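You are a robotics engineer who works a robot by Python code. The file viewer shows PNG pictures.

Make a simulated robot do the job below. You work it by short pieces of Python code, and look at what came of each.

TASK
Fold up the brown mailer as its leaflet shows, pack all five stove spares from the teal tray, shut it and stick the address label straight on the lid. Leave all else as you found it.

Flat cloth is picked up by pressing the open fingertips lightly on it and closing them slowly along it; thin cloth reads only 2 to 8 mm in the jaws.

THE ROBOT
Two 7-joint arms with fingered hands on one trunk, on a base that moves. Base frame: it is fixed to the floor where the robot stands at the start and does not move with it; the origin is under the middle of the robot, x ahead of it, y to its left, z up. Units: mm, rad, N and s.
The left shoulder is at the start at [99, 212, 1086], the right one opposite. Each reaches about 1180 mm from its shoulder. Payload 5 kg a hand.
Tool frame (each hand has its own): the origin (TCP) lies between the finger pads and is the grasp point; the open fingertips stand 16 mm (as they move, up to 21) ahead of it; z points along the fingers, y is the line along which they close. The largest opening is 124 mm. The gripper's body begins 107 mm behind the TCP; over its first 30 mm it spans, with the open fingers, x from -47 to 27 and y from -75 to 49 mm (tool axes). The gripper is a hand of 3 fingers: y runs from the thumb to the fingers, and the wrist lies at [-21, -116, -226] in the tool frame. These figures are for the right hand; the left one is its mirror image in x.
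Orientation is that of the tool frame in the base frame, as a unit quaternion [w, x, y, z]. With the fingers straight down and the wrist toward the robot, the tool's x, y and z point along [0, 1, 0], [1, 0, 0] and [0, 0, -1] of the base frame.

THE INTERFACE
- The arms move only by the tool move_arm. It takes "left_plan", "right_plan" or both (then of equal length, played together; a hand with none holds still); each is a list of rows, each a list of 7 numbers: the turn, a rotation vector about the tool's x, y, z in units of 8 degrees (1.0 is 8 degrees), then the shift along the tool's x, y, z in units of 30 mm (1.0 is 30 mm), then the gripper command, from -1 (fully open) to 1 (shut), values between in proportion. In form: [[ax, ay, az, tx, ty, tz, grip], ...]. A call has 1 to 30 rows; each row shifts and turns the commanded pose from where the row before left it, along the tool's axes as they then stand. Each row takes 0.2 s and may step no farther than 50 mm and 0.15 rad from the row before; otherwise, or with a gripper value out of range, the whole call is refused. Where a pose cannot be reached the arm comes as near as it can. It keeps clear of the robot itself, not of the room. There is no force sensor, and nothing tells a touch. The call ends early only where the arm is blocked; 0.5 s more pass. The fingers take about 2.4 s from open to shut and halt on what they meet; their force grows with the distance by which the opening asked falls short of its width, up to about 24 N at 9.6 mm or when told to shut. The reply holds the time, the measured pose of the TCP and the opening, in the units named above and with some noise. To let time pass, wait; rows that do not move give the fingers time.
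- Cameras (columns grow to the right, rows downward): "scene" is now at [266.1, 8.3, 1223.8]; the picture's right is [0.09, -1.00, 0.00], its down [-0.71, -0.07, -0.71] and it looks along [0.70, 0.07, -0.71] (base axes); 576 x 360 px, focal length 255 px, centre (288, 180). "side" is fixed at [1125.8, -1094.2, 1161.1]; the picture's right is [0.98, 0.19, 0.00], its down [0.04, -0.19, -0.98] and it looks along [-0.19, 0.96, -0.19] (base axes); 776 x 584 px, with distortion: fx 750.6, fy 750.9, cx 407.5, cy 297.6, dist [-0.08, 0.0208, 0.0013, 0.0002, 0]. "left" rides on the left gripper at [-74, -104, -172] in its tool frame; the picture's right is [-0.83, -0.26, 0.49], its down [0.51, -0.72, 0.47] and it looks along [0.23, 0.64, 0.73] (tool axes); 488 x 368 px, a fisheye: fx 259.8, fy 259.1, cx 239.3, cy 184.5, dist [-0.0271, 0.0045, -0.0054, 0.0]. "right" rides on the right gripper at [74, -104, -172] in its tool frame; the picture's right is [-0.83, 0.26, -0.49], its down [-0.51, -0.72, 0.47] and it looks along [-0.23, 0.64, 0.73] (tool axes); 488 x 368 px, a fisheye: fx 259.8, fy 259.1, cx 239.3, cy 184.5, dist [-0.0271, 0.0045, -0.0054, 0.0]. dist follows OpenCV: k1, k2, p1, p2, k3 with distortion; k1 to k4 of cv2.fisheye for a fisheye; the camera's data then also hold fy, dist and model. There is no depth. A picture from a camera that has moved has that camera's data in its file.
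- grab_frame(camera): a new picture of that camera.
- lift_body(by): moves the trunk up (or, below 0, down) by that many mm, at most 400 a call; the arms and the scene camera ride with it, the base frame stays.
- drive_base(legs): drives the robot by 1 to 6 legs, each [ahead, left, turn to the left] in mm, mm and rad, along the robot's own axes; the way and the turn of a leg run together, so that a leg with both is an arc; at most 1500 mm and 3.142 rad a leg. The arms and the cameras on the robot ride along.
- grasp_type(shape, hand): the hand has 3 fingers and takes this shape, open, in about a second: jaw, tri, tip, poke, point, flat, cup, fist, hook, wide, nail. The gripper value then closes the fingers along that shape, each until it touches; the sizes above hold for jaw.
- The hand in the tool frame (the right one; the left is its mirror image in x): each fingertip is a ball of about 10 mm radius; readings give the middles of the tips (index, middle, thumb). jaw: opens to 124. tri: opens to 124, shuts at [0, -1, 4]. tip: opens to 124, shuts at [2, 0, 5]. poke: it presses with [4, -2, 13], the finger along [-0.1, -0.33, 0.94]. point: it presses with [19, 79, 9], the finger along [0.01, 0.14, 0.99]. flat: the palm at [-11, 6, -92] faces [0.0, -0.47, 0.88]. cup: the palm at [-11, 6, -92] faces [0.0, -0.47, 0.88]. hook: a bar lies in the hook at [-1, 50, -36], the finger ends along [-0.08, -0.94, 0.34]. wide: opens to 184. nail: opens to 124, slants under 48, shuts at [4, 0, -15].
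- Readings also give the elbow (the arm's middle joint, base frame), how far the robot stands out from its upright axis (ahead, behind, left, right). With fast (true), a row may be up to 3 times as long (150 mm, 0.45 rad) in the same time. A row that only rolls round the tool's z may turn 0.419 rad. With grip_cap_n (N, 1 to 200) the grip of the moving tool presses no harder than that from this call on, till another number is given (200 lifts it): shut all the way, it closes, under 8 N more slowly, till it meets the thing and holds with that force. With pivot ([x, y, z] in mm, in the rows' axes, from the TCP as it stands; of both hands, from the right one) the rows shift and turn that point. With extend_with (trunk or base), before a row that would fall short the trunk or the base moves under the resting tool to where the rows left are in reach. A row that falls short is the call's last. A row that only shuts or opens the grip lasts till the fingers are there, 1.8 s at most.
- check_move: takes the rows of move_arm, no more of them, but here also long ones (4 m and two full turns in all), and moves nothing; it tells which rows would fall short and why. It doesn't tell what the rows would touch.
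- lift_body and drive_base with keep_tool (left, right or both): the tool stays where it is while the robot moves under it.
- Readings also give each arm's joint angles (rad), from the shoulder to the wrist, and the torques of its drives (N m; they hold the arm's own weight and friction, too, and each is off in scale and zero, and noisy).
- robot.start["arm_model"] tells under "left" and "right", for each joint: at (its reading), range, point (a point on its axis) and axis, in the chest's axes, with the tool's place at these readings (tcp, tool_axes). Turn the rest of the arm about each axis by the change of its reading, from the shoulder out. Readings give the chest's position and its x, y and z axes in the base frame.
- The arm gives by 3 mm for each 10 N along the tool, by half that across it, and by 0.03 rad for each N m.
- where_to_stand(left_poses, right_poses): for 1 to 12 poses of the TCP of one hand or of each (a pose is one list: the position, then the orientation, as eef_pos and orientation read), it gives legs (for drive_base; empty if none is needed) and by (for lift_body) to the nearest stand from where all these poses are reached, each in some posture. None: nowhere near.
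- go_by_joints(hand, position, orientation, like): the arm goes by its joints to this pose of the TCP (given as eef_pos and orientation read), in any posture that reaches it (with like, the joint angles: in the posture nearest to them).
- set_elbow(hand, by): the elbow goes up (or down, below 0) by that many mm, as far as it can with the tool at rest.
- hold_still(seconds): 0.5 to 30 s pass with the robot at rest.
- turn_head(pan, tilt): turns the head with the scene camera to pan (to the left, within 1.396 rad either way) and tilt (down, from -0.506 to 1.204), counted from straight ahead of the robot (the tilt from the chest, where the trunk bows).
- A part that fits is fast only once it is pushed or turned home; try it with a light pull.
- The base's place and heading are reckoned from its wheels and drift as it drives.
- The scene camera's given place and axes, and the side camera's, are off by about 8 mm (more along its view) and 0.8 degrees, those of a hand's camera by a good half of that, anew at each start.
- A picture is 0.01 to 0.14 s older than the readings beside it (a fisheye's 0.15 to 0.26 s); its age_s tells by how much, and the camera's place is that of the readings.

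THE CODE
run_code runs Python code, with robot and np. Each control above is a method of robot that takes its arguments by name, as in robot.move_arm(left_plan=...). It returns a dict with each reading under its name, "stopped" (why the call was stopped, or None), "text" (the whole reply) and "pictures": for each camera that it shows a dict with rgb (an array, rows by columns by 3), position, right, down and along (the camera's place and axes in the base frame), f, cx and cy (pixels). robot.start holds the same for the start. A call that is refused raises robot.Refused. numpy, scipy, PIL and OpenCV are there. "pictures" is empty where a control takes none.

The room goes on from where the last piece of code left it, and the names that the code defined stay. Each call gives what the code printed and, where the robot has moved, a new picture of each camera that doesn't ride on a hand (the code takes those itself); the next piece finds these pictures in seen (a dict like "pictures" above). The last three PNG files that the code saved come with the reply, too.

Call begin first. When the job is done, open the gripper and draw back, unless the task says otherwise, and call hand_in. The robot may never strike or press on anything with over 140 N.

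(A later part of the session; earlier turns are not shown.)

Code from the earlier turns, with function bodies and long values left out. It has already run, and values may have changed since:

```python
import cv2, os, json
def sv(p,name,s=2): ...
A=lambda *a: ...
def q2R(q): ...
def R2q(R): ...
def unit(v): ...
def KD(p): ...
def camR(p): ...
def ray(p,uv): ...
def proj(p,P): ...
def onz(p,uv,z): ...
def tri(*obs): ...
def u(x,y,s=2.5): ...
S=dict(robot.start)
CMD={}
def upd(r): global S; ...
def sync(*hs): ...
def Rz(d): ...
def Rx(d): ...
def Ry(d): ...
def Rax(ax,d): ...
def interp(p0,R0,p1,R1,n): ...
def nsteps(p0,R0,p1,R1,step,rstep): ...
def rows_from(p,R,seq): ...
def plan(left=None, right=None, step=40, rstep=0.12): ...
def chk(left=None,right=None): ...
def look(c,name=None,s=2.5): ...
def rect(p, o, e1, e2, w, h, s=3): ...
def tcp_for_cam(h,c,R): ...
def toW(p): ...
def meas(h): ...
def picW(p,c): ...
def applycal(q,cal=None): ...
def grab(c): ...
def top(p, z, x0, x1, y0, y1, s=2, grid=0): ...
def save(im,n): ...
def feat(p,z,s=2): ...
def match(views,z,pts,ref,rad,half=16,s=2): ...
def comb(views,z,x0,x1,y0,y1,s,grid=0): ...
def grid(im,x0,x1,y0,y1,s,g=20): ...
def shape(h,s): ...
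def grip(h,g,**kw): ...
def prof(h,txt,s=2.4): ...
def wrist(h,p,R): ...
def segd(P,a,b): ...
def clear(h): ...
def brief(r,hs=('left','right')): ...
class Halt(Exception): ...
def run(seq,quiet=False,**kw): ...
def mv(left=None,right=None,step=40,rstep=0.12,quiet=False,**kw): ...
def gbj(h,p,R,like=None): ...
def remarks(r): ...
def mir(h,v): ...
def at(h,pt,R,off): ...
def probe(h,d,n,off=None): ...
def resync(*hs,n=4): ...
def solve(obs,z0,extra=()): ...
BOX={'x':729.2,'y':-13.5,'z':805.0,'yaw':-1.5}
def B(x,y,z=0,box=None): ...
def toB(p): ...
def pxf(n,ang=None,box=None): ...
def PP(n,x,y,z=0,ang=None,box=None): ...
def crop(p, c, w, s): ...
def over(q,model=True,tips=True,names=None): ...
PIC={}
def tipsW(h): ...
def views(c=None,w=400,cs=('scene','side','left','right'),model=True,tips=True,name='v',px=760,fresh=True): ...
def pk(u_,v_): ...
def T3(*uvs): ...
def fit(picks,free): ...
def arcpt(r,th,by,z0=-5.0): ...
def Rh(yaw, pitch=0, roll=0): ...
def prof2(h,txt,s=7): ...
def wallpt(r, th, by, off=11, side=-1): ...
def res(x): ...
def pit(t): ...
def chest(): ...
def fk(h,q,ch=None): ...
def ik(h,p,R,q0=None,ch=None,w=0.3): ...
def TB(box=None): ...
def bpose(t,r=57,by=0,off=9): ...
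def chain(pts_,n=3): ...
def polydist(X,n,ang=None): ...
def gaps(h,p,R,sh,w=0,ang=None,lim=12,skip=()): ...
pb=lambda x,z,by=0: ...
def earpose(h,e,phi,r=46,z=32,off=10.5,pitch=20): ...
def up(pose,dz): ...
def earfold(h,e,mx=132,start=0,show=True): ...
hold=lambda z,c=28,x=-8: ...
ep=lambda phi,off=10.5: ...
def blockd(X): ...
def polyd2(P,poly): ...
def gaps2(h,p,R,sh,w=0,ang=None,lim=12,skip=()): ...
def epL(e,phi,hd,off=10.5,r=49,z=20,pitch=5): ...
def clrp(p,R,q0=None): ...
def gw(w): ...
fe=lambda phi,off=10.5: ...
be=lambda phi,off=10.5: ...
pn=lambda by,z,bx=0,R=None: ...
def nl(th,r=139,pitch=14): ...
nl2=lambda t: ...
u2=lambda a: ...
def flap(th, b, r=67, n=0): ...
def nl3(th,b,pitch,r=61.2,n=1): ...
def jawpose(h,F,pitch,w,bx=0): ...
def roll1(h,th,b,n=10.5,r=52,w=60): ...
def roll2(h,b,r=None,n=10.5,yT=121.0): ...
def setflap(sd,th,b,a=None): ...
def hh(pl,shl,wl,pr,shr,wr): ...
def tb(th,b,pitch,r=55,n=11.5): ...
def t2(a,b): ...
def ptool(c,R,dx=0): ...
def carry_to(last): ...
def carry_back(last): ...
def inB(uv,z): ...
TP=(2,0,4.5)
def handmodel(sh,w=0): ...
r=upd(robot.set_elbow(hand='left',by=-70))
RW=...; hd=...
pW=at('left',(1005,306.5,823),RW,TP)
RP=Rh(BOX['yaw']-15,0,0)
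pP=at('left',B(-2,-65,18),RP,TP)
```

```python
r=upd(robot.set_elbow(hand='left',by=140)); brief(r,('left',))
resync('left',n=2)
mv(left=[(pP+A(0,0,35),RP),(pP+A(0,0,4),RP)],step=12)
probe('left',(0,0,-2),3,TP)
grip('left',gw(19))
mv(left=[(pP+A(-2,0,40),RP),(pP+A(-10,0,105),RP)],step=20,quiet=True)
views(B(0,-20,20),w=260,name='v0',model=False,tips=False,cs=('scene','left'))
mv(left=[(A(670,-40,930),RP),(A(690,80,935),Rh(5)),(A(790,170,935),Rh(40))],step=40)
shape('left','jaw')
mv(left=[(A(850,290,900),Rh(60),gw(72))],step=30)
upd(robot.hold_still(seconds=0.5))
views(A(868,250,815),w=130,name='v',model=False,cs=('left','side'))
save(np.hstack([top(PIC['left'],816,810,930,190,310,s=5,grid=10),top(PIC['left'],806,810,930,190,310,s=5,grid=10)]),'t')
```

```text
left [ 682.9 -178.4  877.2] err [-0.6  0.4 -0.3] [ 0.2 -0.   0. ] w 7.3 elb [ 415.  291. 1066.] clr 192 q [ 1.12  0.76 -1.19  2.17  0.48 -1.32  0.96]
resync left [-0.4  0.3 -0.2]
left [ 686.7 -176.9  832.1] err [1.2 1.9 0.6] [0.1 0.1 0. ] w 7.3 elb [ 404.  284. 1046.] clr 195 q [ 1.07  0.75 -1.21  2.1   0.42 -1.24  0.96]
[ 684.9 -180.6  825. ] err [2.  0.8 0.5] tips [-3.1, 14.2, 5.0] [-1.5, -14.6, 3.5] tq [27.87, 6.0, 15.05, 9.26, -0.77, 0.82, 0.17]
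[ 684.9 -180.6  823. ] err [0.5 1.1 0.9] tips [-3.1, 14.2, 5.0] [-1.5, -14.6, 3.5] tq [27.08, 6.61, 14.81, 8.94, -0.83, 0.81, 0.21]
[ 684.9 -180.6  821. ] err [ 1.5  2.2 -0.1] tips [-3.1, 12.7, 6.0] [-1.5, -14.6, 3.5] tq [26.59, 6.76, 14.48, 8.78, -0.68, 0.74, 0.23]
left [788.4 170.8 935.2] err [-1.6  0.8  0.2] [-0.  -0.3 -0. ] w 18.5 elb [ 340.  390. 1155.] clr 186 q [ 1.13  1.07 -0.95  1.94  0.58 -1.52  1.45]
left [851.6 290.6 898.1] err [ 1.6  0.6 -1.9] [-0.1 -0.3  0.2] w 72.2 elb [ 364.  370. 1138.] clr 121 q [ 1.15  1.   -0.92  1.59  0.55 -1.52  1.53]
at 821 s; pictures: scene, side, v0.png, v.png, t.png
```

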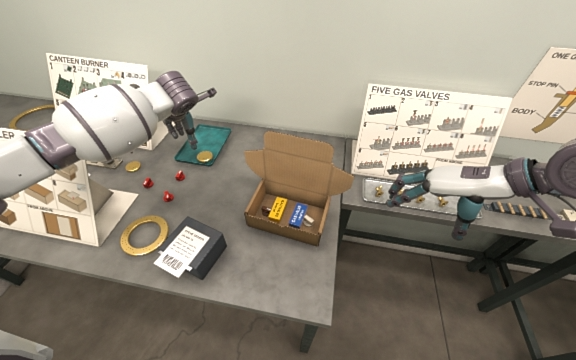

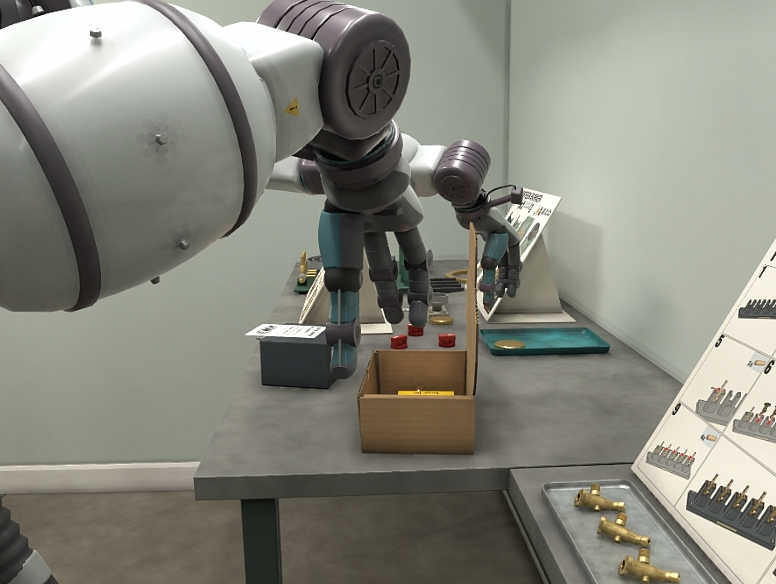

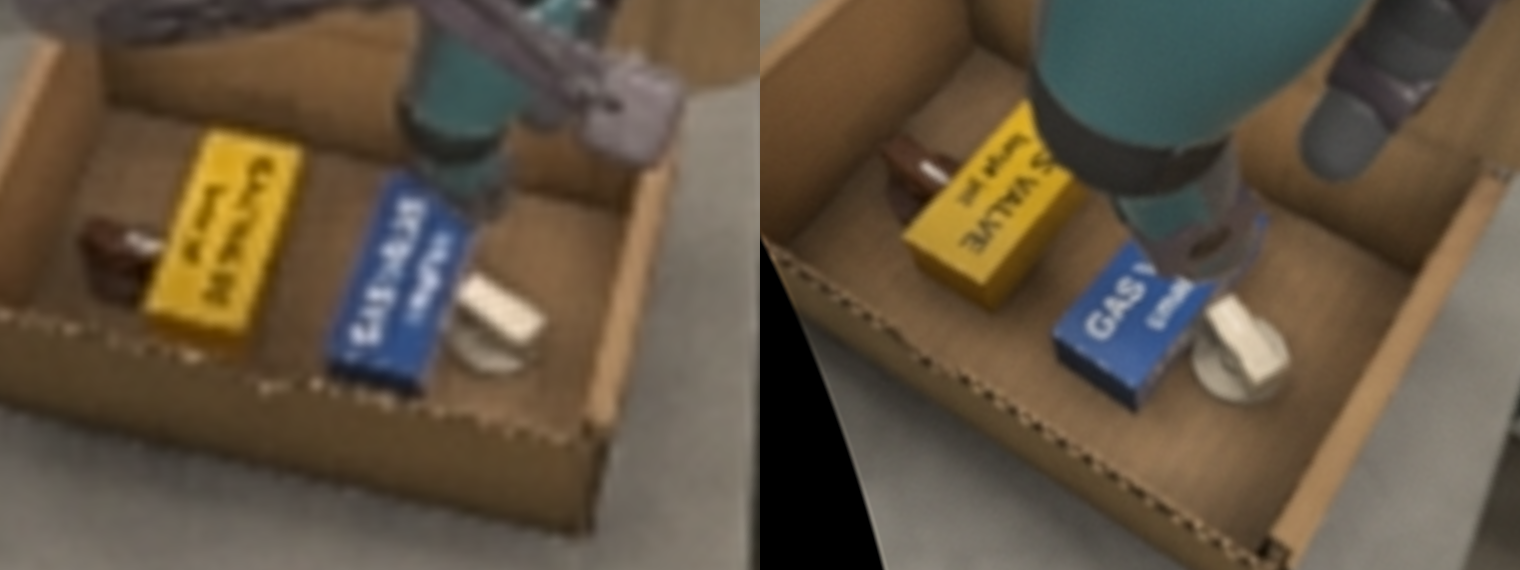

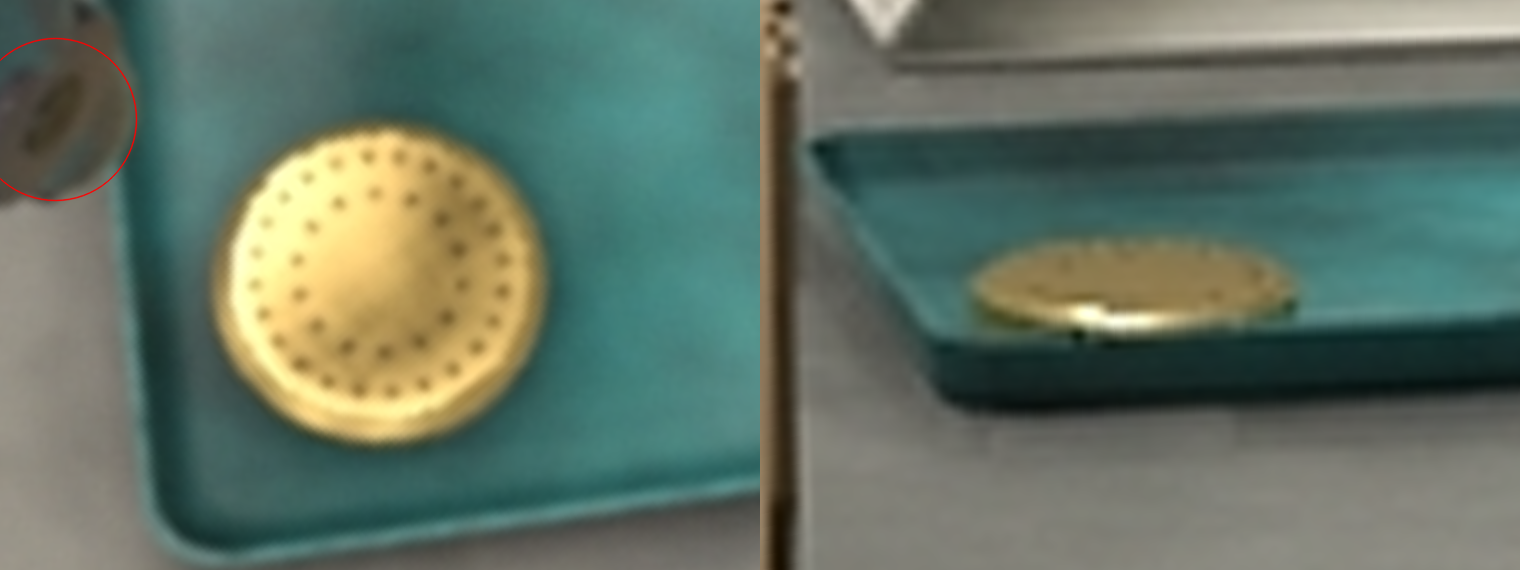

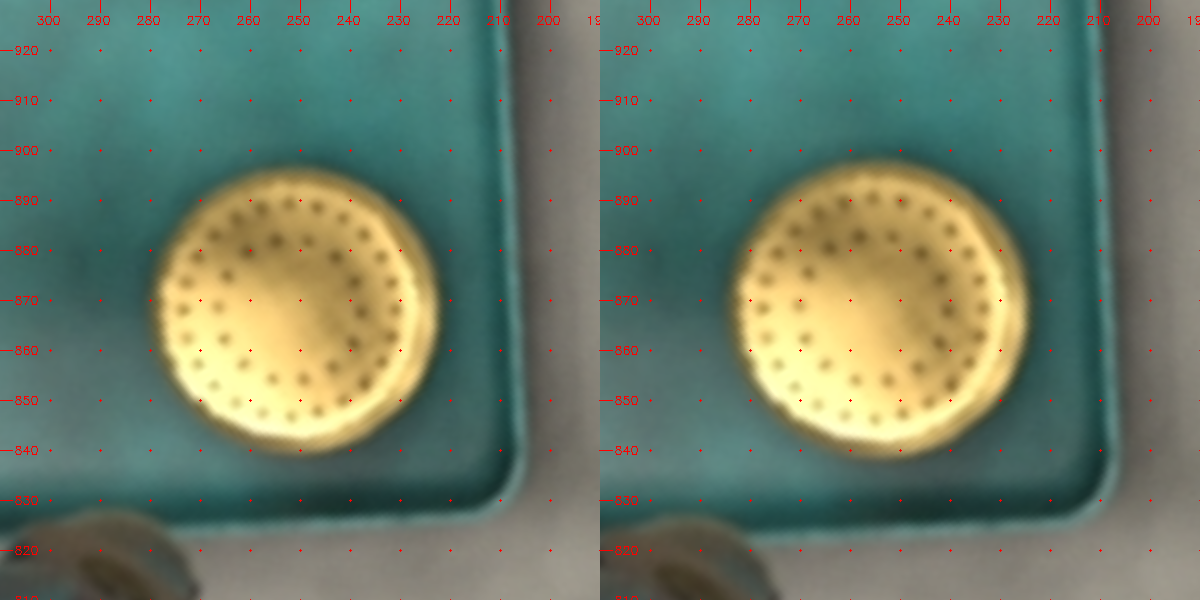

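```python
RD_=Rh(52); hdv=A(np.cos(np.radians(52)),np.sin(np.radians(52)),0)
pD=ptool(A(868,251.5,821)+4.5*hdv,RD_,2.5)
mv(left=[(pD+A(0,0,35),RD_,gw(66))],step=25)
resync('left',n=2)
mv(left=[(pD+A(0,0,12),RD_)],step=10,quiet=True)
print(tipsW('left').round(1))
probe('left',(0,0,-2.5),5)
views(A(868,250,815),w=130,name='v',model=False,cs=('left','side'))
```

```text
left [875.3 255.9 855.6] err [ 2.5  2.3 -0.4] [ 0.2 -0.2  0. ] w 64.6 elb [ 379.  350. 1120.] clr 123 q [ 1.15  0.94 -0.97  1.54  0.51 -1.41  1.46]
resync left [ 2.3  2.4 -0.5]
[[903.2 281.8 827.3]
 [886.2 296.  827.4]
 [843.9 218.8 828.6]]
[872.7 253.5 830.5] err [-2.1 -0.4 -0.9] tips [-7.9, 41.8, 5.7] [-0.1, -44.3, 4.3] tq [32.72, 17.48, 17.35, 5.74, -1.02, 0.19, 0.21]
[872.7 253.5 828. ] err [-1.7 -0.3 -0.1] tips [-7.9, 41.8, 5.7] [-0.1, -44.3, 4.3] tq [33.08, 18.11, 17.2, 6.39, -1.14, 0.24, 0.26]
[872.7 253.5 825.5] err [-0.9 -0.1  1.4] tips [-7.9, 41.8, 5.7] [0.2, -43.0, 4.2] tq [32.21, 16.75, 17.1, 5.73, -0.85, 0.22, 0.15]
[872.7 253.5 823. ] err [-0.6 -0.1  0.9] tips [-7.9, 41.8, 5.7] [0.2, -43.0, 4.2] tq [31.58, 17.0, 16.52, 6.24, -0.85, 0.38, 0.25]
[872.7 253.5 820.5] err [-1.  -0.3  1.2] tips [-7.9, 41.8, 5.7] [-0.3, -43.5, 3.0] tq [32.08, 17.05, 16.71, 6.01, -1.0, 0.24, 0.26]
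at 828 s; pictures: scene, side, v.png
```

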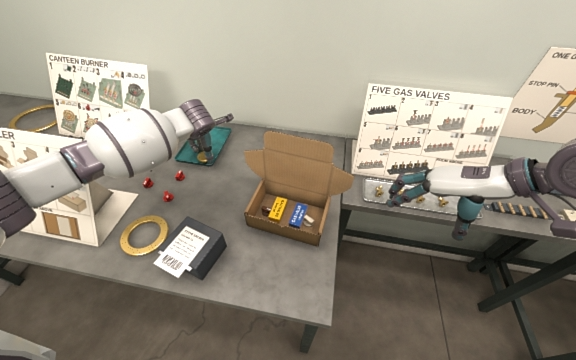

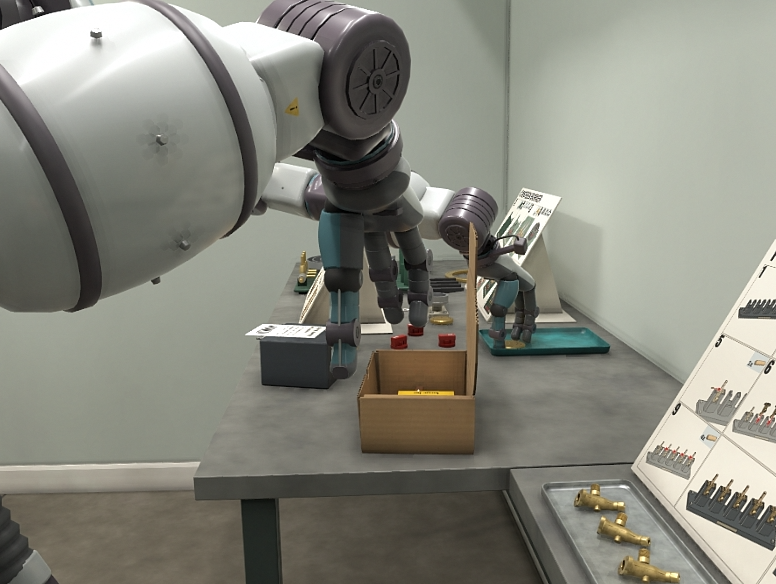

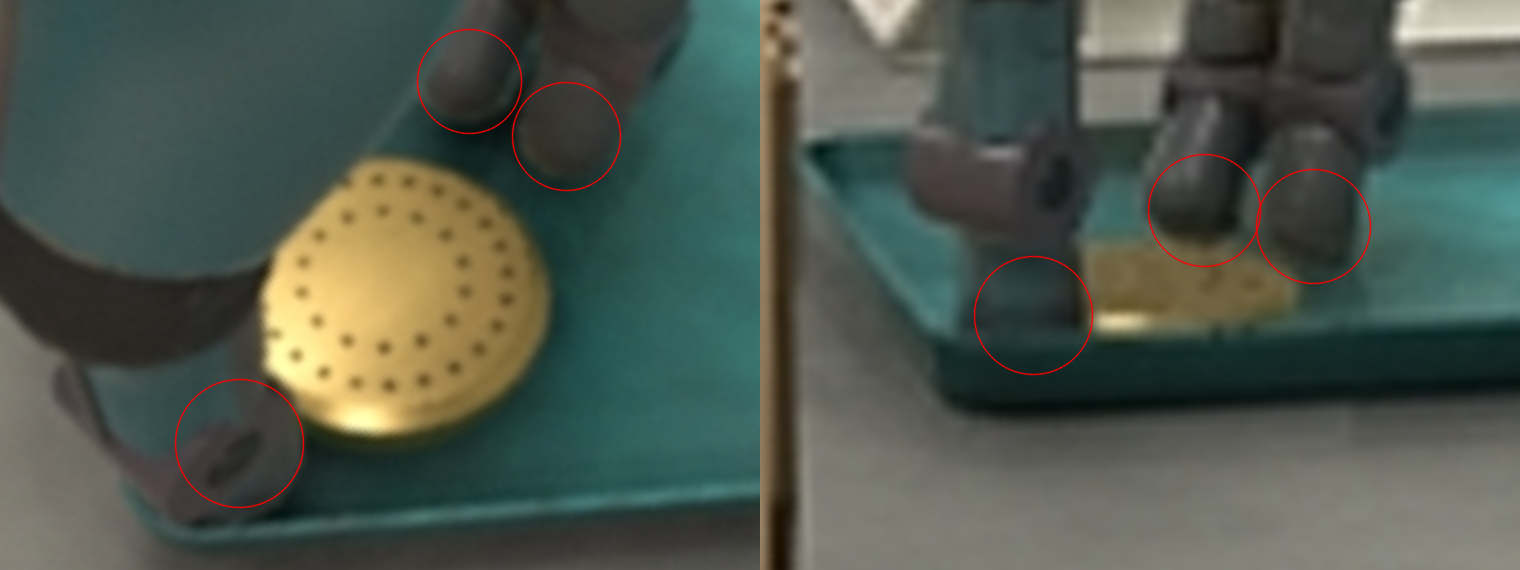

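```python
mv(left=[(CMD['left'][0]+1.5*hdv,None)],quiet=True)
probe('left',(0,0,-1.3),2)
grip('left',1.0,grip_cap_n=10); print(S['left_gripper_width'],S['left_fingertips'],S['left_joint torques'])
p=CMD['left'][0]
mv(left=[(p+3*hdv+A(0,0,4),None),(p+6*hdv+A(0,0,12),None)],step=3,quiet=True); print(S['left_gripper_width'],S['left_fingertips'])
mv(left=[(p+8*hdv+A(0,0,28),None)],step=6); print(S['left_gripper_width'],S['left_fingertips'],S['left_joint torques'])
views(A(872,256,835),w=130,name='v',model=False,cs=('left','side'))
```

```text
[873.7 254.7 819.2] err [-2.3 -1.7  1.4] tips [-7.9, 41.8, 5.7] [-0.3, -44.2, 4.6] tq [31.96, 16.77, 16.74, 5.23, -1.06, 0.28, 0.27]
[873.7 254.7 817.9] err [-2.2 -1.6  2.6] tips [-7.9, 41.8, 5.7] [-0.3, -44.2, 4.6] tq [31.06, 16.45, 16.23, 5.3, -0.87, 0.28, 0.25]
57.7 [[-8.1, 37.1, 4.5], [14.6, 34.6, 4.8], [0.0, -42.2, 4.1]] [30.47, 16.99, 15.31, 5.15, -0.51, 0.21, 0.15]
29.1 [[-8.1, 18.0, 4.2], [16.4, 20.0, 3.9], [0.0, -28.7, 3.1]]
left [875.9 260.6 846.3] err [-2.7 -0.4  0.4] [-0.2  0.2 -0.1] w 0.0 elb [ 380.  349. 1119.] clr 119 q [ 1.15  0.93 -0.97  1.52  0.51 -1.4   1.45]
0.0 [[-8.5, 6.3, 4.9], [16.5, 4.3, 5.2], [0.1, -9.6, 4.5]] [33.73, 16.92, 17.47, 5.5, -0.99, 0.16, 0.14]
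at 833 s; pictures: scene, side, v.png
```

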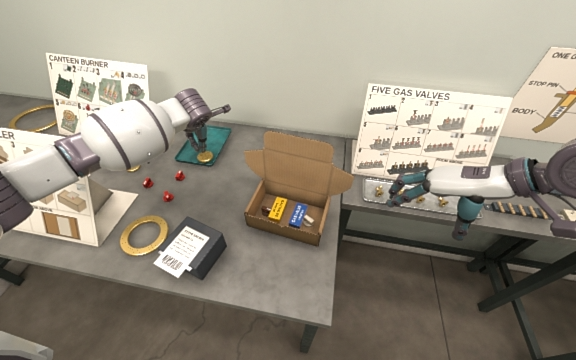

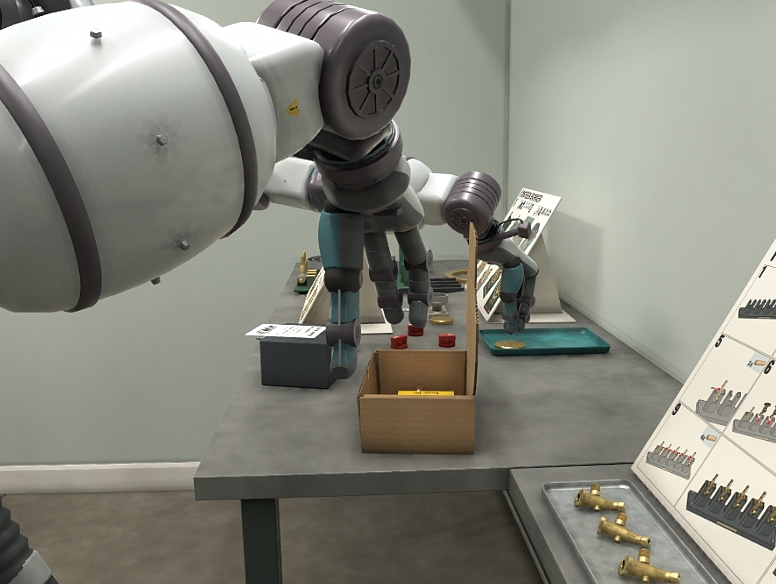

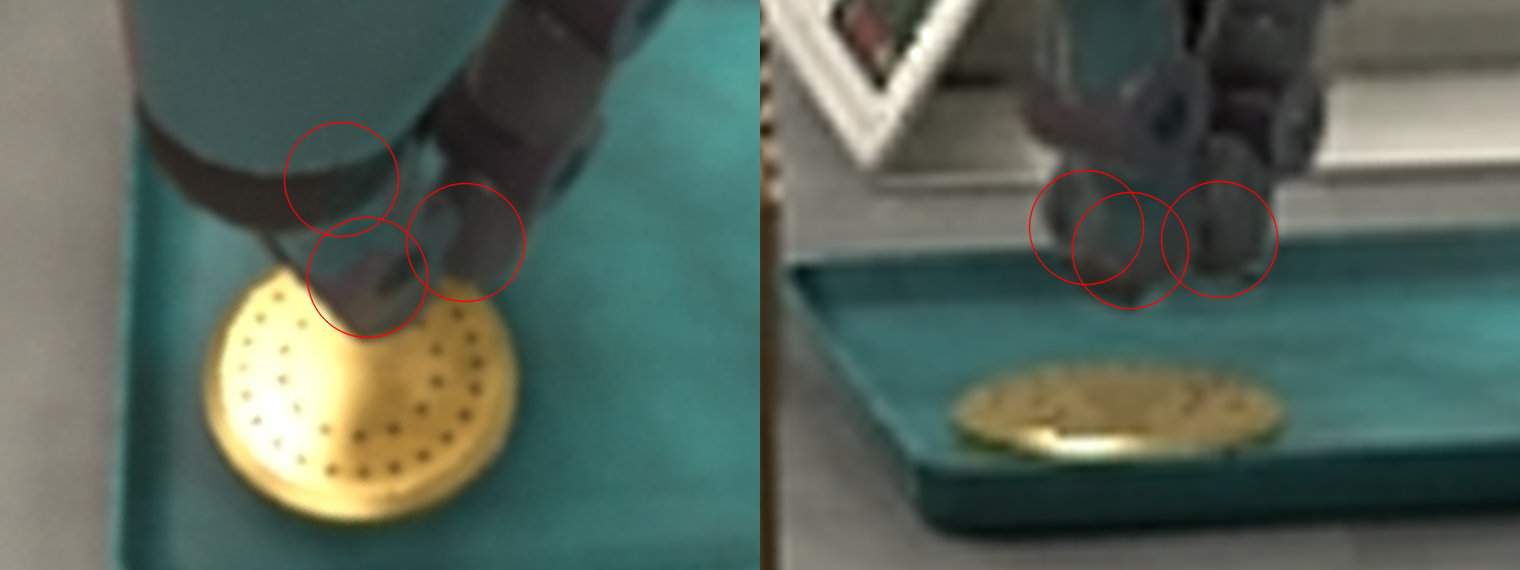

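```python
def circ(T):
    T=np.array(T)[:,:2]; Am=2*(T[1:]-T[0]); b=(T[1:]**2).sum(1)-(T[0]**2).sum(); c=np.linalg.solve(Am,b); return c.round(1),round(float(np.linalg.norm(T[0]-c)),1)
def findcap(p,c0,z=814):
    s=4; im=top(p,z,c0[0]-50,c0[0]+50,c0[1]-50,c0[1]+50,s=s).astype(int)
    m=((im[...,0]>im[...,2]+35)&(im[...,0]>70)).astype(np.uint8)
    cs,_=cv2.findContours(m,cv2.RETR_EXTERNAL,cv2.CHAIN_APPROX_NONE); c=max(cs,key=cv2.contourArea)
    (u,v),r=cv2.minEnclosingCircle(c); return A(c0[0]+50-v/s,c0[1]+50-u/s),r/s
mv(left=[(A(858,285,880),RD_,gw(64))],step=20,quiet=True); grip('left',gw(64)); resync('left',n=2)
cD,rD=findcap(grab('left'),(870,253)); print(cD,rD)
pD=ptool(A(cD[0],cD[1],821)+3.5*hdv,RD_,2.5)
mv(left=[(pD+A(0,0,25),RD_),(pD+A(0,0,6),RD_)],step=12,quiet=True)
probe('left',(0,0,-1.5),4)
for w in (60,56,52,48):
    grip('left',gw(w),grip_cap_n=12); print(w,S['left_gripper_width'],S['left_fingertips'],circ(S['left_fingertips']),S['left_joint torques'],meas('left')[0].round(1))
views(A(868,250,815),w=110,name='v',model=False,cs=('left','side'))
```

```text
resync left [-2.7 -1.   1.1]
[867.47  249.272] 28.62843894958496
[871.6 250.5 825.5] err [ 1.9 -0.4 -0.3] tips [-9.2, 41.3, 5.1] [1.2, -43.0, 4.0] tq [33.14, 17.49, 17.07, 5.8, -1.12, 0.18, 0.26]
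[871.6 250.5 824. ] err [2.7 0.4 0.5] tips [-9.2, 41.3, 5.1] [1.2, -43.0, 4.0] tq [32.03, 17.08, 16.78, 5.59, -1.21, 0.31, 0.25]
[871.6 250.5 822.5] err [ 2.   1.3 -0.1] tips [-9.2, 41.3, 5.1] [-0.5, -43.2, 3.5] tq [32.64, 16.83, 16.68, 5.94, -1.07, 0.3, 0.26]
[871.6 250.5 821. ] err [1.8 1.7 0.7] tips [-9.2, 41.3, 5.1] [0.7, -42.8, 3.9] tq [32.79, 16.66, 16.83, 6.06, -0.89, 0.39, 0.2]
60 54.3 [[-9.1, 36.4, 5.5], [15.9, 38.1, 5.4], [0.8, -35.3, 3.4]] (array([5.8, 1.9]), 37.6) [32.59, 16.92, 17.18, 5.99, -1.14, 0.07, 0.2] [873.6 251.5 819.7]
56 57.1 [[-8.9, 38.4, 4.7], [16.0, 38.1, 4.8], [-0.6, -40.5, 4.2]] (array([ 3.1, -0.2]), 40.4) [33.02, 17.01, 16.87, 5.92, -1.08, 0.24, 0.23] [873.7 251.7 819.6]
52 51.8 [[-8.9, 35.3, 4.8], [16.3, 35.3, 4.8], [0.0, -36.6, 2.6]] (array([3.7, 0.4]), 37.1) [32.43, 17.05, 16.69, 5.61, -0.98, 0.06, 0.21] [873.8 251.7 819.8]
48 47.5 [[-9.4, 33.6, 5.4], [16.3, 35.3, 4.8], [-0.8, -33.3, 4.2]] (array([5.6, 1.5]), 35.4) [32.51, 17.81, 16.79, 5.6, -0.83, 0.07, 0.15] [873.7 251.7 820. ]
at 843 s; pictures: scene, side, v.png
```

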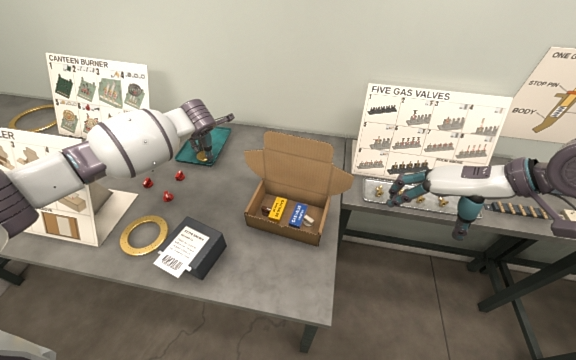

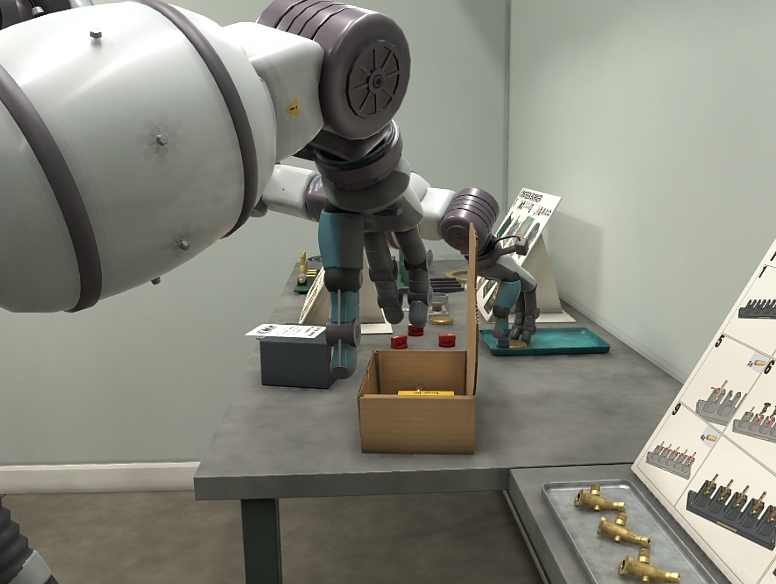

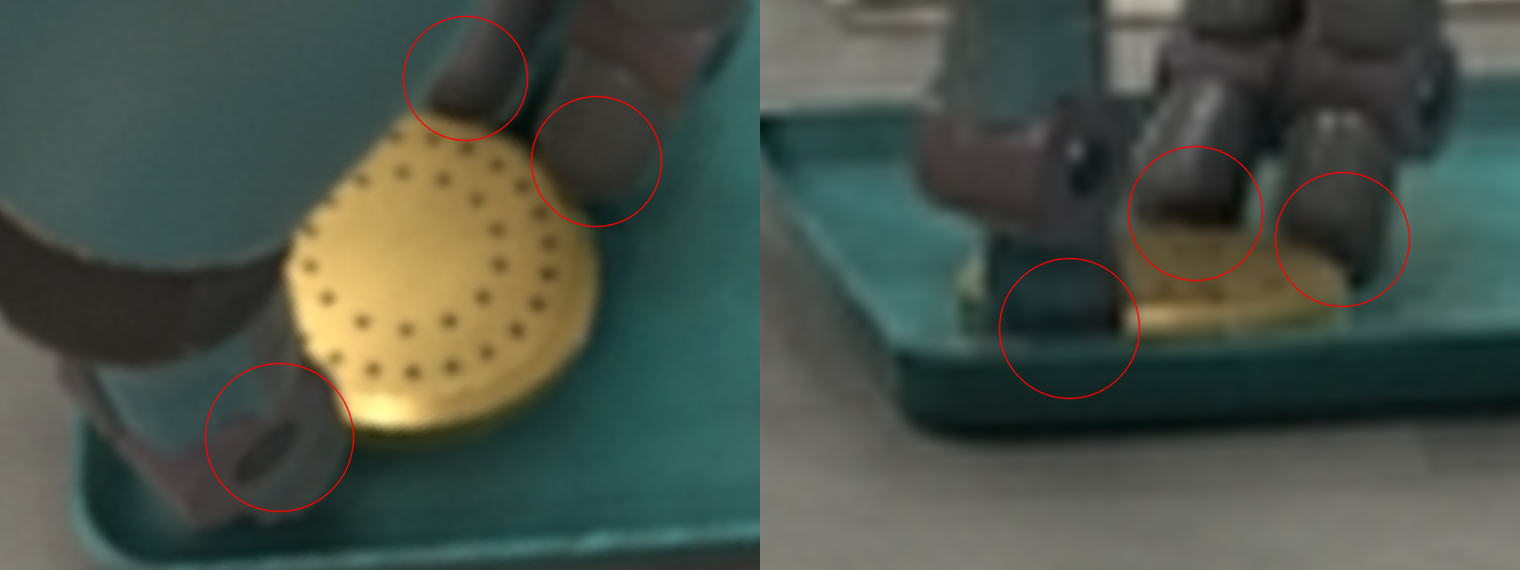

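```python
grip('left',gw(42),grip_cap_n=12); print(S['left_gripper_width'],S['left_fingertips'],circ(S['left_fingertips']),meas('left')[0].round(1))
for dz in (2,3,5,8):
    mv(left=[(CMD['left'][0]+A(0,0,dz)+hdv*dz*0.3,None)],step=3,quiet=True); print(S['left_gripper_width'],S['left_fingertips'],circ(S['left_fingertips']),meas('left')[0].round(1))
views(A(872,256,830),w=110,name='v',model=False,cs=('left','side'))
```

```text
46.6 [[-8.9, 32.8, 5.2], [16.5, 33.7, 5.0], [-0.5, -33.2, 3.8]] (array([4.9, 1. ]), 34.7) [874.1 250.7 821.7]
44.5 [[-7.8, 30.7, 5.2], [16.1, 32.2, 4.2], [-1.0, -30.0, 2.7]] (array([6. , 1.5]), 32.3) [874.2 251.5 823.8]
38.4 [[-8.3, 27.2, 4.4], [16.2, 29.9, 4.1], [-0.4, -28.7, 4.3]] (array([7. , 0.9]), 30.5) [873.  252.3 826.2]
42.5 [[-7.2, 31.6, 5.2], [15.5, 30.7, 4.8], [0.2, -31.5, 2.5]] (array([2.9, 0.8]), 32.4) [874.  253.4 832. ]
43.6 [[-7.2, 31.6, 5.2], [15.5, 30.7, 4.8], [-0.1, -31.9, 2.9]] (array([2.9, 0.6]), 32.6) [876.3 254.6 839.7]
at 847 s; pictures: scene, side, v.png
```

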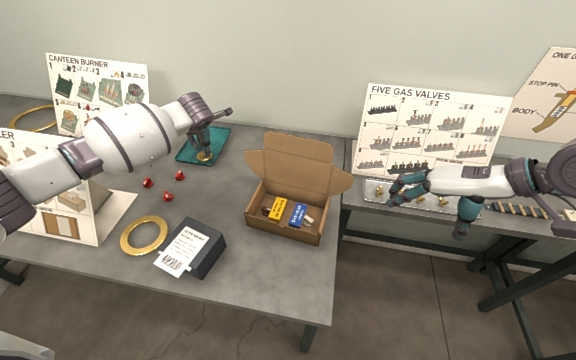

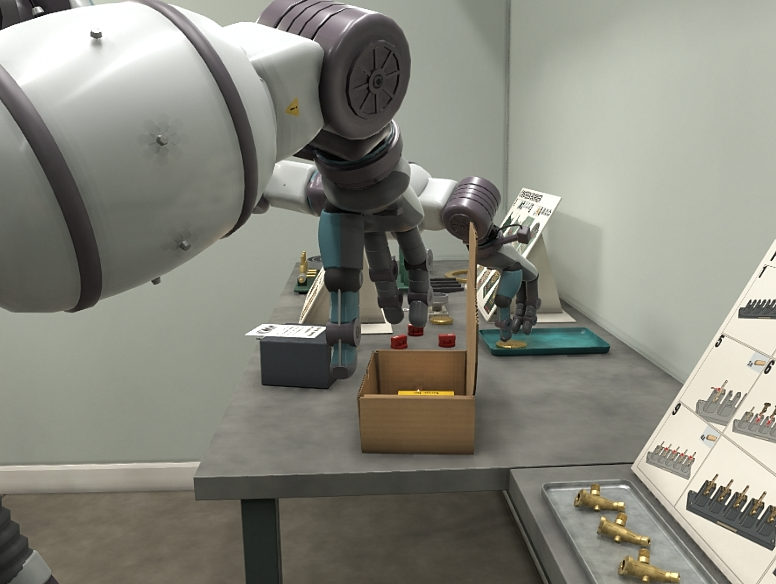

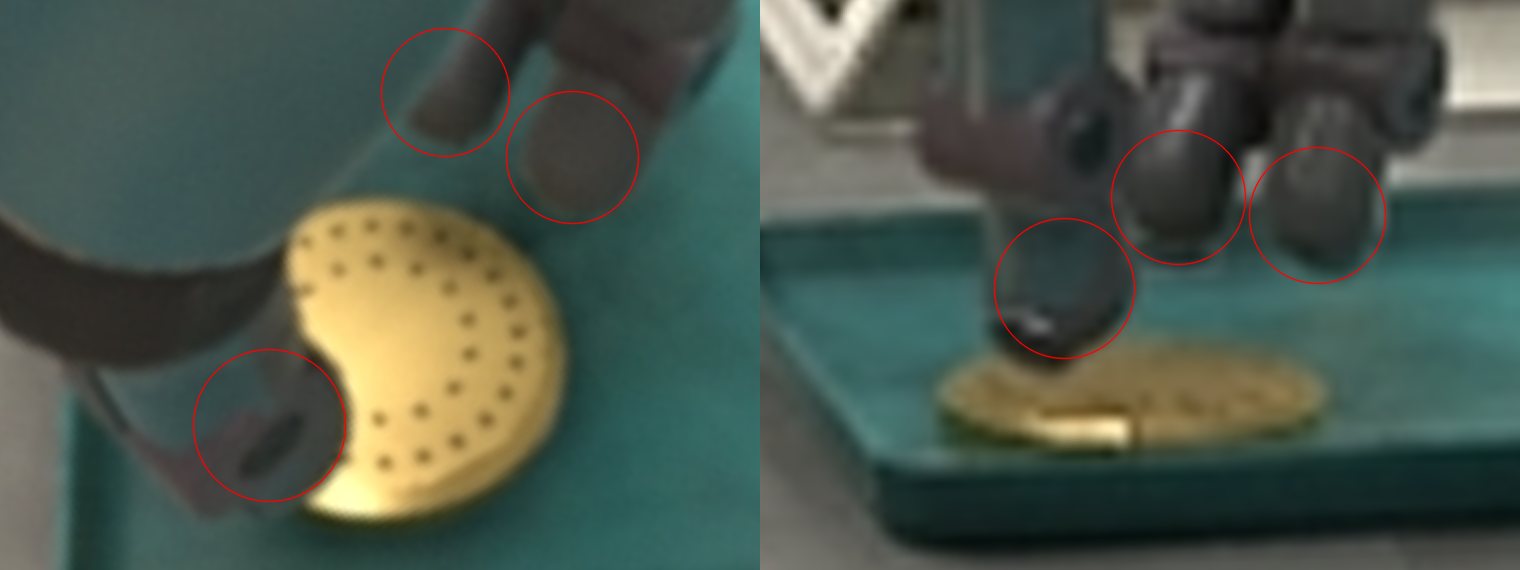

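```python
mv(left=[(A(858,285,880),RD_,gw(64))],step=20,quiet=True); grip('left',gw(64)); resync('left',n=2)
cD,rD=findcap(grab('left'),(870,253)); print(cD,rD)
pD=ptool(A(cD[0],cD[1],821)+3.5*hdv,RD_,2.5)
mv(left=[(pD+A(0,0,25),RD_),(pD+A(0,0,6),RD_)],step=12,quiet=True)
probe('left',(0,0,-2),3)
grip('left',gw(54))
mv(left=[(A(940,285,821),RD_)],step=8); print(S['left_fingertips'],circ(S['left_fingertips']))
grip('left',gw(64))
mv(left=[up(CMD['left'],20),(A(925,312,885),Rh(55))],step=15,quiet=True)
shape('left','nail')
for g in (-0.1,0.0,0.1,0.2,0.3):
    grip('left',g); upd(robot.hold_still(seconds=0.5)); print(g,S['left_gripper_width'],S['left_fingertips'])
resync('left',n=2)
PIC['left']=grab('left'); cD,rD=findcap(PIC['left'],(938,283)); print(cD,rD)
views(A(*cD,812),w=110,name='v',model=False,cs=('left','side'))
```

```text
resync left [1.5 0.5 0.4]
[870.45  254.443] 28.66877555847168
[874.6 255.7 825. ] err [ 0.6  0.  -1.3] tips [-8.2, 41.6, 4.9] [0.9, -41.8, 3.4] tq [33.0, 17.09, 17.28, 5.87, -1.17, 0.27, 0.28]
[874.6 255.7 823. ] err [-0.6 -0.6  0.6] tips [-8.2, 41.6, 4.9] [0.9, -41.8, 3.4] tq [32.85, 16.74, 17.18, 5.47, -1.18, 0.25, 0.28]
[874.6 255.7 821. ] err [-0.8  0.  -0.7] tips [-8.2, 41.6, 4.9] [0.9, -41.8, 3.4] tq [32.79, 17.06, 17.4, 5.34, -1.21, 0.26, 0.21]
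left [939.3 284.5 818.9] err [-0.7 -0.5 -2.1] [-0.3  0.4  0.1] w 53.9 elb [ 426.  309. 1108.] clr 112 q [ 1.22  0.82 -0.99  1.24  0.5  -1.28  1.35]
[[-8.3, 37.4, 5.3], [16.0, 37.7, 5.1], [-0.3, -37.9, 4.3]] (array([4.3, 0.7]), 38.8)
-0.1 70.3 [[-0.8, 35.4, 3.3], [13.4, -4.9, -62.2], [0.3, -37.7, 3.2]]
0.0 62.4 [[-1.0, 41.0, -3.2], [13.2, -4.4, -56.9], [-0.5, -42.3, -3.8]]
0.1 55.1 [[-2.0, 37.1, -8.2], [13.5, -5.6, -56.1], [-1.8, -39.0, -9.8]]
0.2 49.5 [[-3.6, 33.9, -12.8], [13.5, -4.3, -57.1], [-2.6, -35.0, -15.3]]
0.3 43.4 [[-3.2, 32.1, -14.0], [12.9, -4.1, -56.2], [-3.0, -31.9, -17.1]]
resync left [-0.1  0.4 -0.6]
[893.913 282.413] 28.727115631103516
at 869 s; pictures: scene, side, v.png
```

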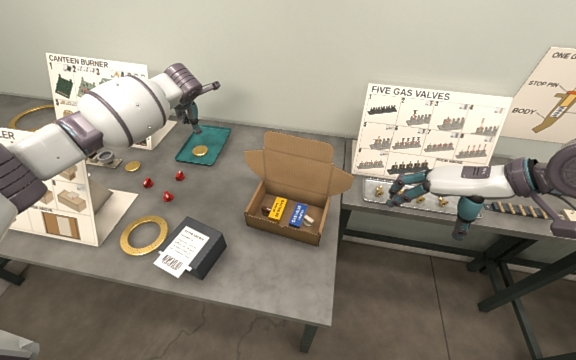

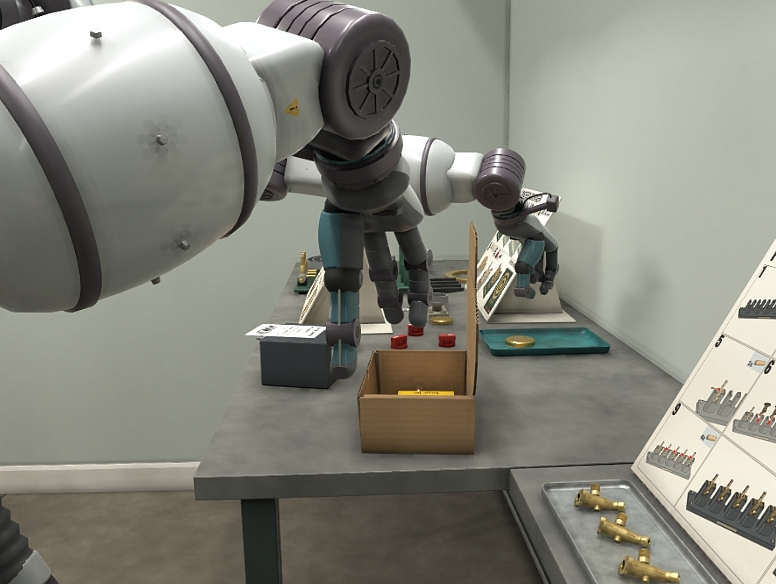

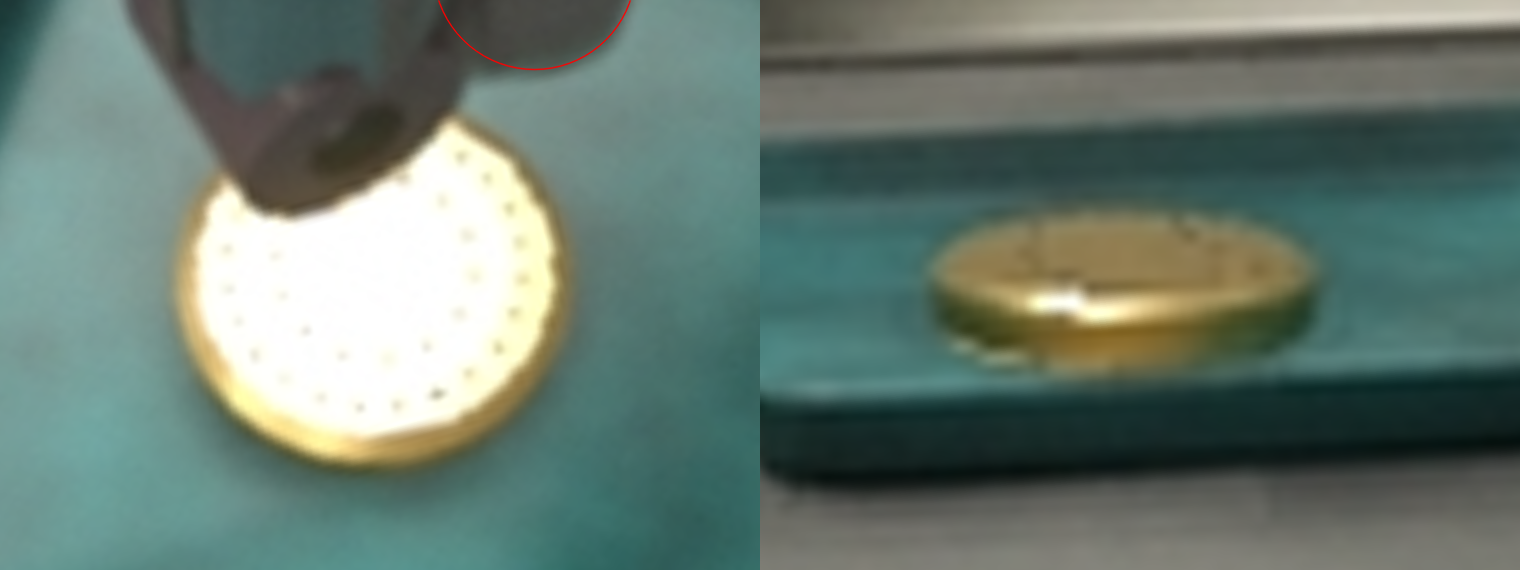

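```python
shape('left','jaw'); grip('left',gw(66))
RD_=Rh(58); hdv=A(np.cos(np.radians(58)),np.sin(np.radians(58)),0)
pD=ptool(A(cD[0],cD[1],821),RD_,3.5)
mv(left=[(pD+A(0,0,30),RD_),(pD+A(0,0,2),RD_)],step=12)
for i in range(6):
    mv(left=[(CMD['left'][0]+A(0,0,-1.5),None)],quiet=True)
    zs=[meas('left')[0][2]]; tq=[S['left_joint torques']]
    for k in range(2):
        upd(robot.hold_still(seconds=0.5)); zs.append(meas('left')[0][2]); tq.append(S['left_joint torques'])
    print(CMD['left'][0][2].round(1),np.mean(zs).round(1),np.mean(tq,0).round(2),S['left_fingertips'])
views(A(*cD,812),w=110,name='v',model=False,cs=('left','side'))
```

```text
left [898.2 281.1 822.4] err [ 1.3  0.5 -0.6] [ 0.1 -0.6  0.1] w 65.4 elb [ 400.  332. 1110.] clr 113 q [ 1.16  0.88 -0.99  1.39  0.48 -1.39  1.51]
821.5 821.4 [34.98 17.05 16.47  5.7  -1.13  0.21  0.21] [[-7.9, 42.4, 5.3], [15.3, 43.1, 5.0], [-0.3, -42.8, 3.5]]
820.0 819.6 [33.67 16.5  15.86  5.39 -0.89  0.17  0.21] [[-7.9, 42.4, 5.3], [15.3, 43.1, 5.0], [-0.3, -42.8, 3.5]]
818.5 820.2 [31.94 15.06 14.56  5.39 -0.56  0.14  0.12] [[-7.9, 42.4, 5.3], [15.4, 42.8, 5.1], [-0.5, -44.2, 2.8]]
817.0 820.2 [30.65 15.03 13.96  4.45 -0.55  0.02  0.13] [[-7.9, 42.4, 5.3], [14.8, 42.1, 5.3], [-0.4, -45.4, 3.9]]
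815.5 820.0 [29.2  15.71 12.81  4.17 -0.43  0.14  0.09] [[-7.9, 42.4, 5.3], [15.0, 43.3, 5.0], [0.1, -43.3, 2.9]]
814.0 820.3 [27.4  14.36 11.98  3.59  0.02  0.16  0.05] [[-7.9, 42.4, 5.3], [16.3, 41.2, 3.7], [-0.1, -43.2, 3.9]]
at 883 s; pictures: scene, side, v.png
```

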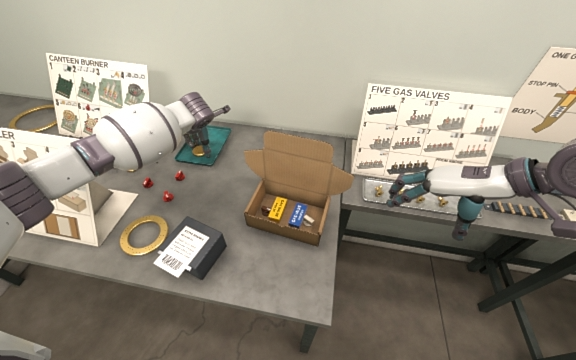

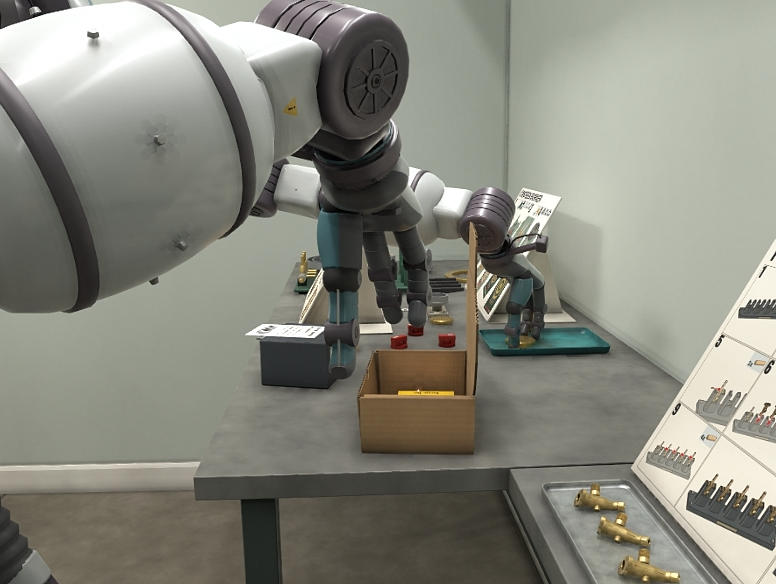

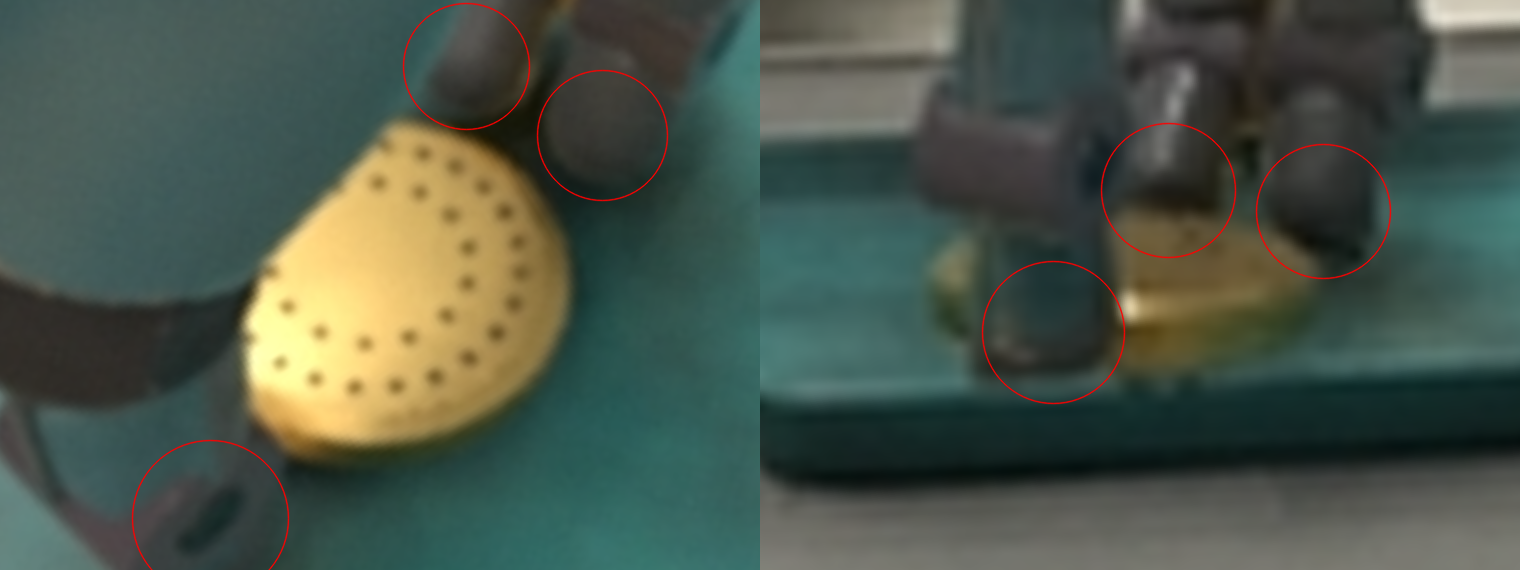

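```python
mv(left=[(A(897,281,826),None),(A(885,305,885),Rh(50))],step=12,quiet=True)
shape('left','nail'); grip('left',0.08); upd(robot.hold_still(seconds=0.5)); print(S['left_fingertips'])
resync('left',n=2)
PIC['left']=grab('left'); cD,rD=findcap(PIC['left'],(894,282)); print(cD,rD)
RD_=Rh(50,1.5); hdv=A(np.cos(np.radians(50)),np.sin(np.radians(50)),0)
pD=at('left',(cD[0],cD[1],807),RD_,(2.5,-0.5,0))
mv(left=[(pD+A(0,0,30),RD_),(pD+A(0,0,14),RD_)],step=12)
print(tipsW('left').round(1))
mv(left=[(pD+A(0,0,6),RD_)],step=4,quiet=True)
probe('left',(0,0,-2),4)
views(A(*cD,812),w=110,name='v',model=False,cs=('left','side'))
```

```text
[[-0.9, 38.5, -7.3], [12.9, -3.3, -57.3], [-2.1, -39.3, -8.7]]
resync left [-1.  -1.1 -0.9]
[891.607 283.096] 28.700162887573242
left [890.7 284.7 820.9] err [ 0.7 -0.3 -0.1] [-0.1 -0.5 -0.2] w 57.2 elb [ 378.  346. 1111.] clr 107 q [ 1.12  0.92 -0.98  1.44  0.47 -1.28  1.42]
[[916.1 313.4 829.4]
 [877.3 289.5 878. ]
 [866.7 253.2 828.4]]
[890.  285.1 811. ] err [ 0.  -0.7  1.7] tips [-0.9, 38.5, -7.3] [-2.1, -39.3, -8.7] tq [33.4, 18.25, 16.79, 5.52, -1.12, 0.35, 0.19]
[890.  285.1 809. ] err [-0.3  1.   0.2] tips [-0.9, 38.5, -7.3] [-2.1, -39.3, -8.7] tq [33.53, 18.83, 16.29, 6.02, -0.82, 0.15, 0.14]
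[890.  285.1 807. ] err [-0.3  0.9  1.9] tips [-0.9, 38.5, -7.3] [-2.1, -39.3, -8.7] tq [30.72, 16.87, 15.35, 4.99, -0.82, 0.27, 0.1]
[890.  285.1 805. ] err [1.4 0.8 4. ] tips [-0.9, 38.5, -7.3] [-2.1, -39.3, -8.7] tq [30.08, 16.88, 14.63, 4.13, -0.65, 0.23, 0.11]
at 894 s; pictures: scene, side, v.png
```

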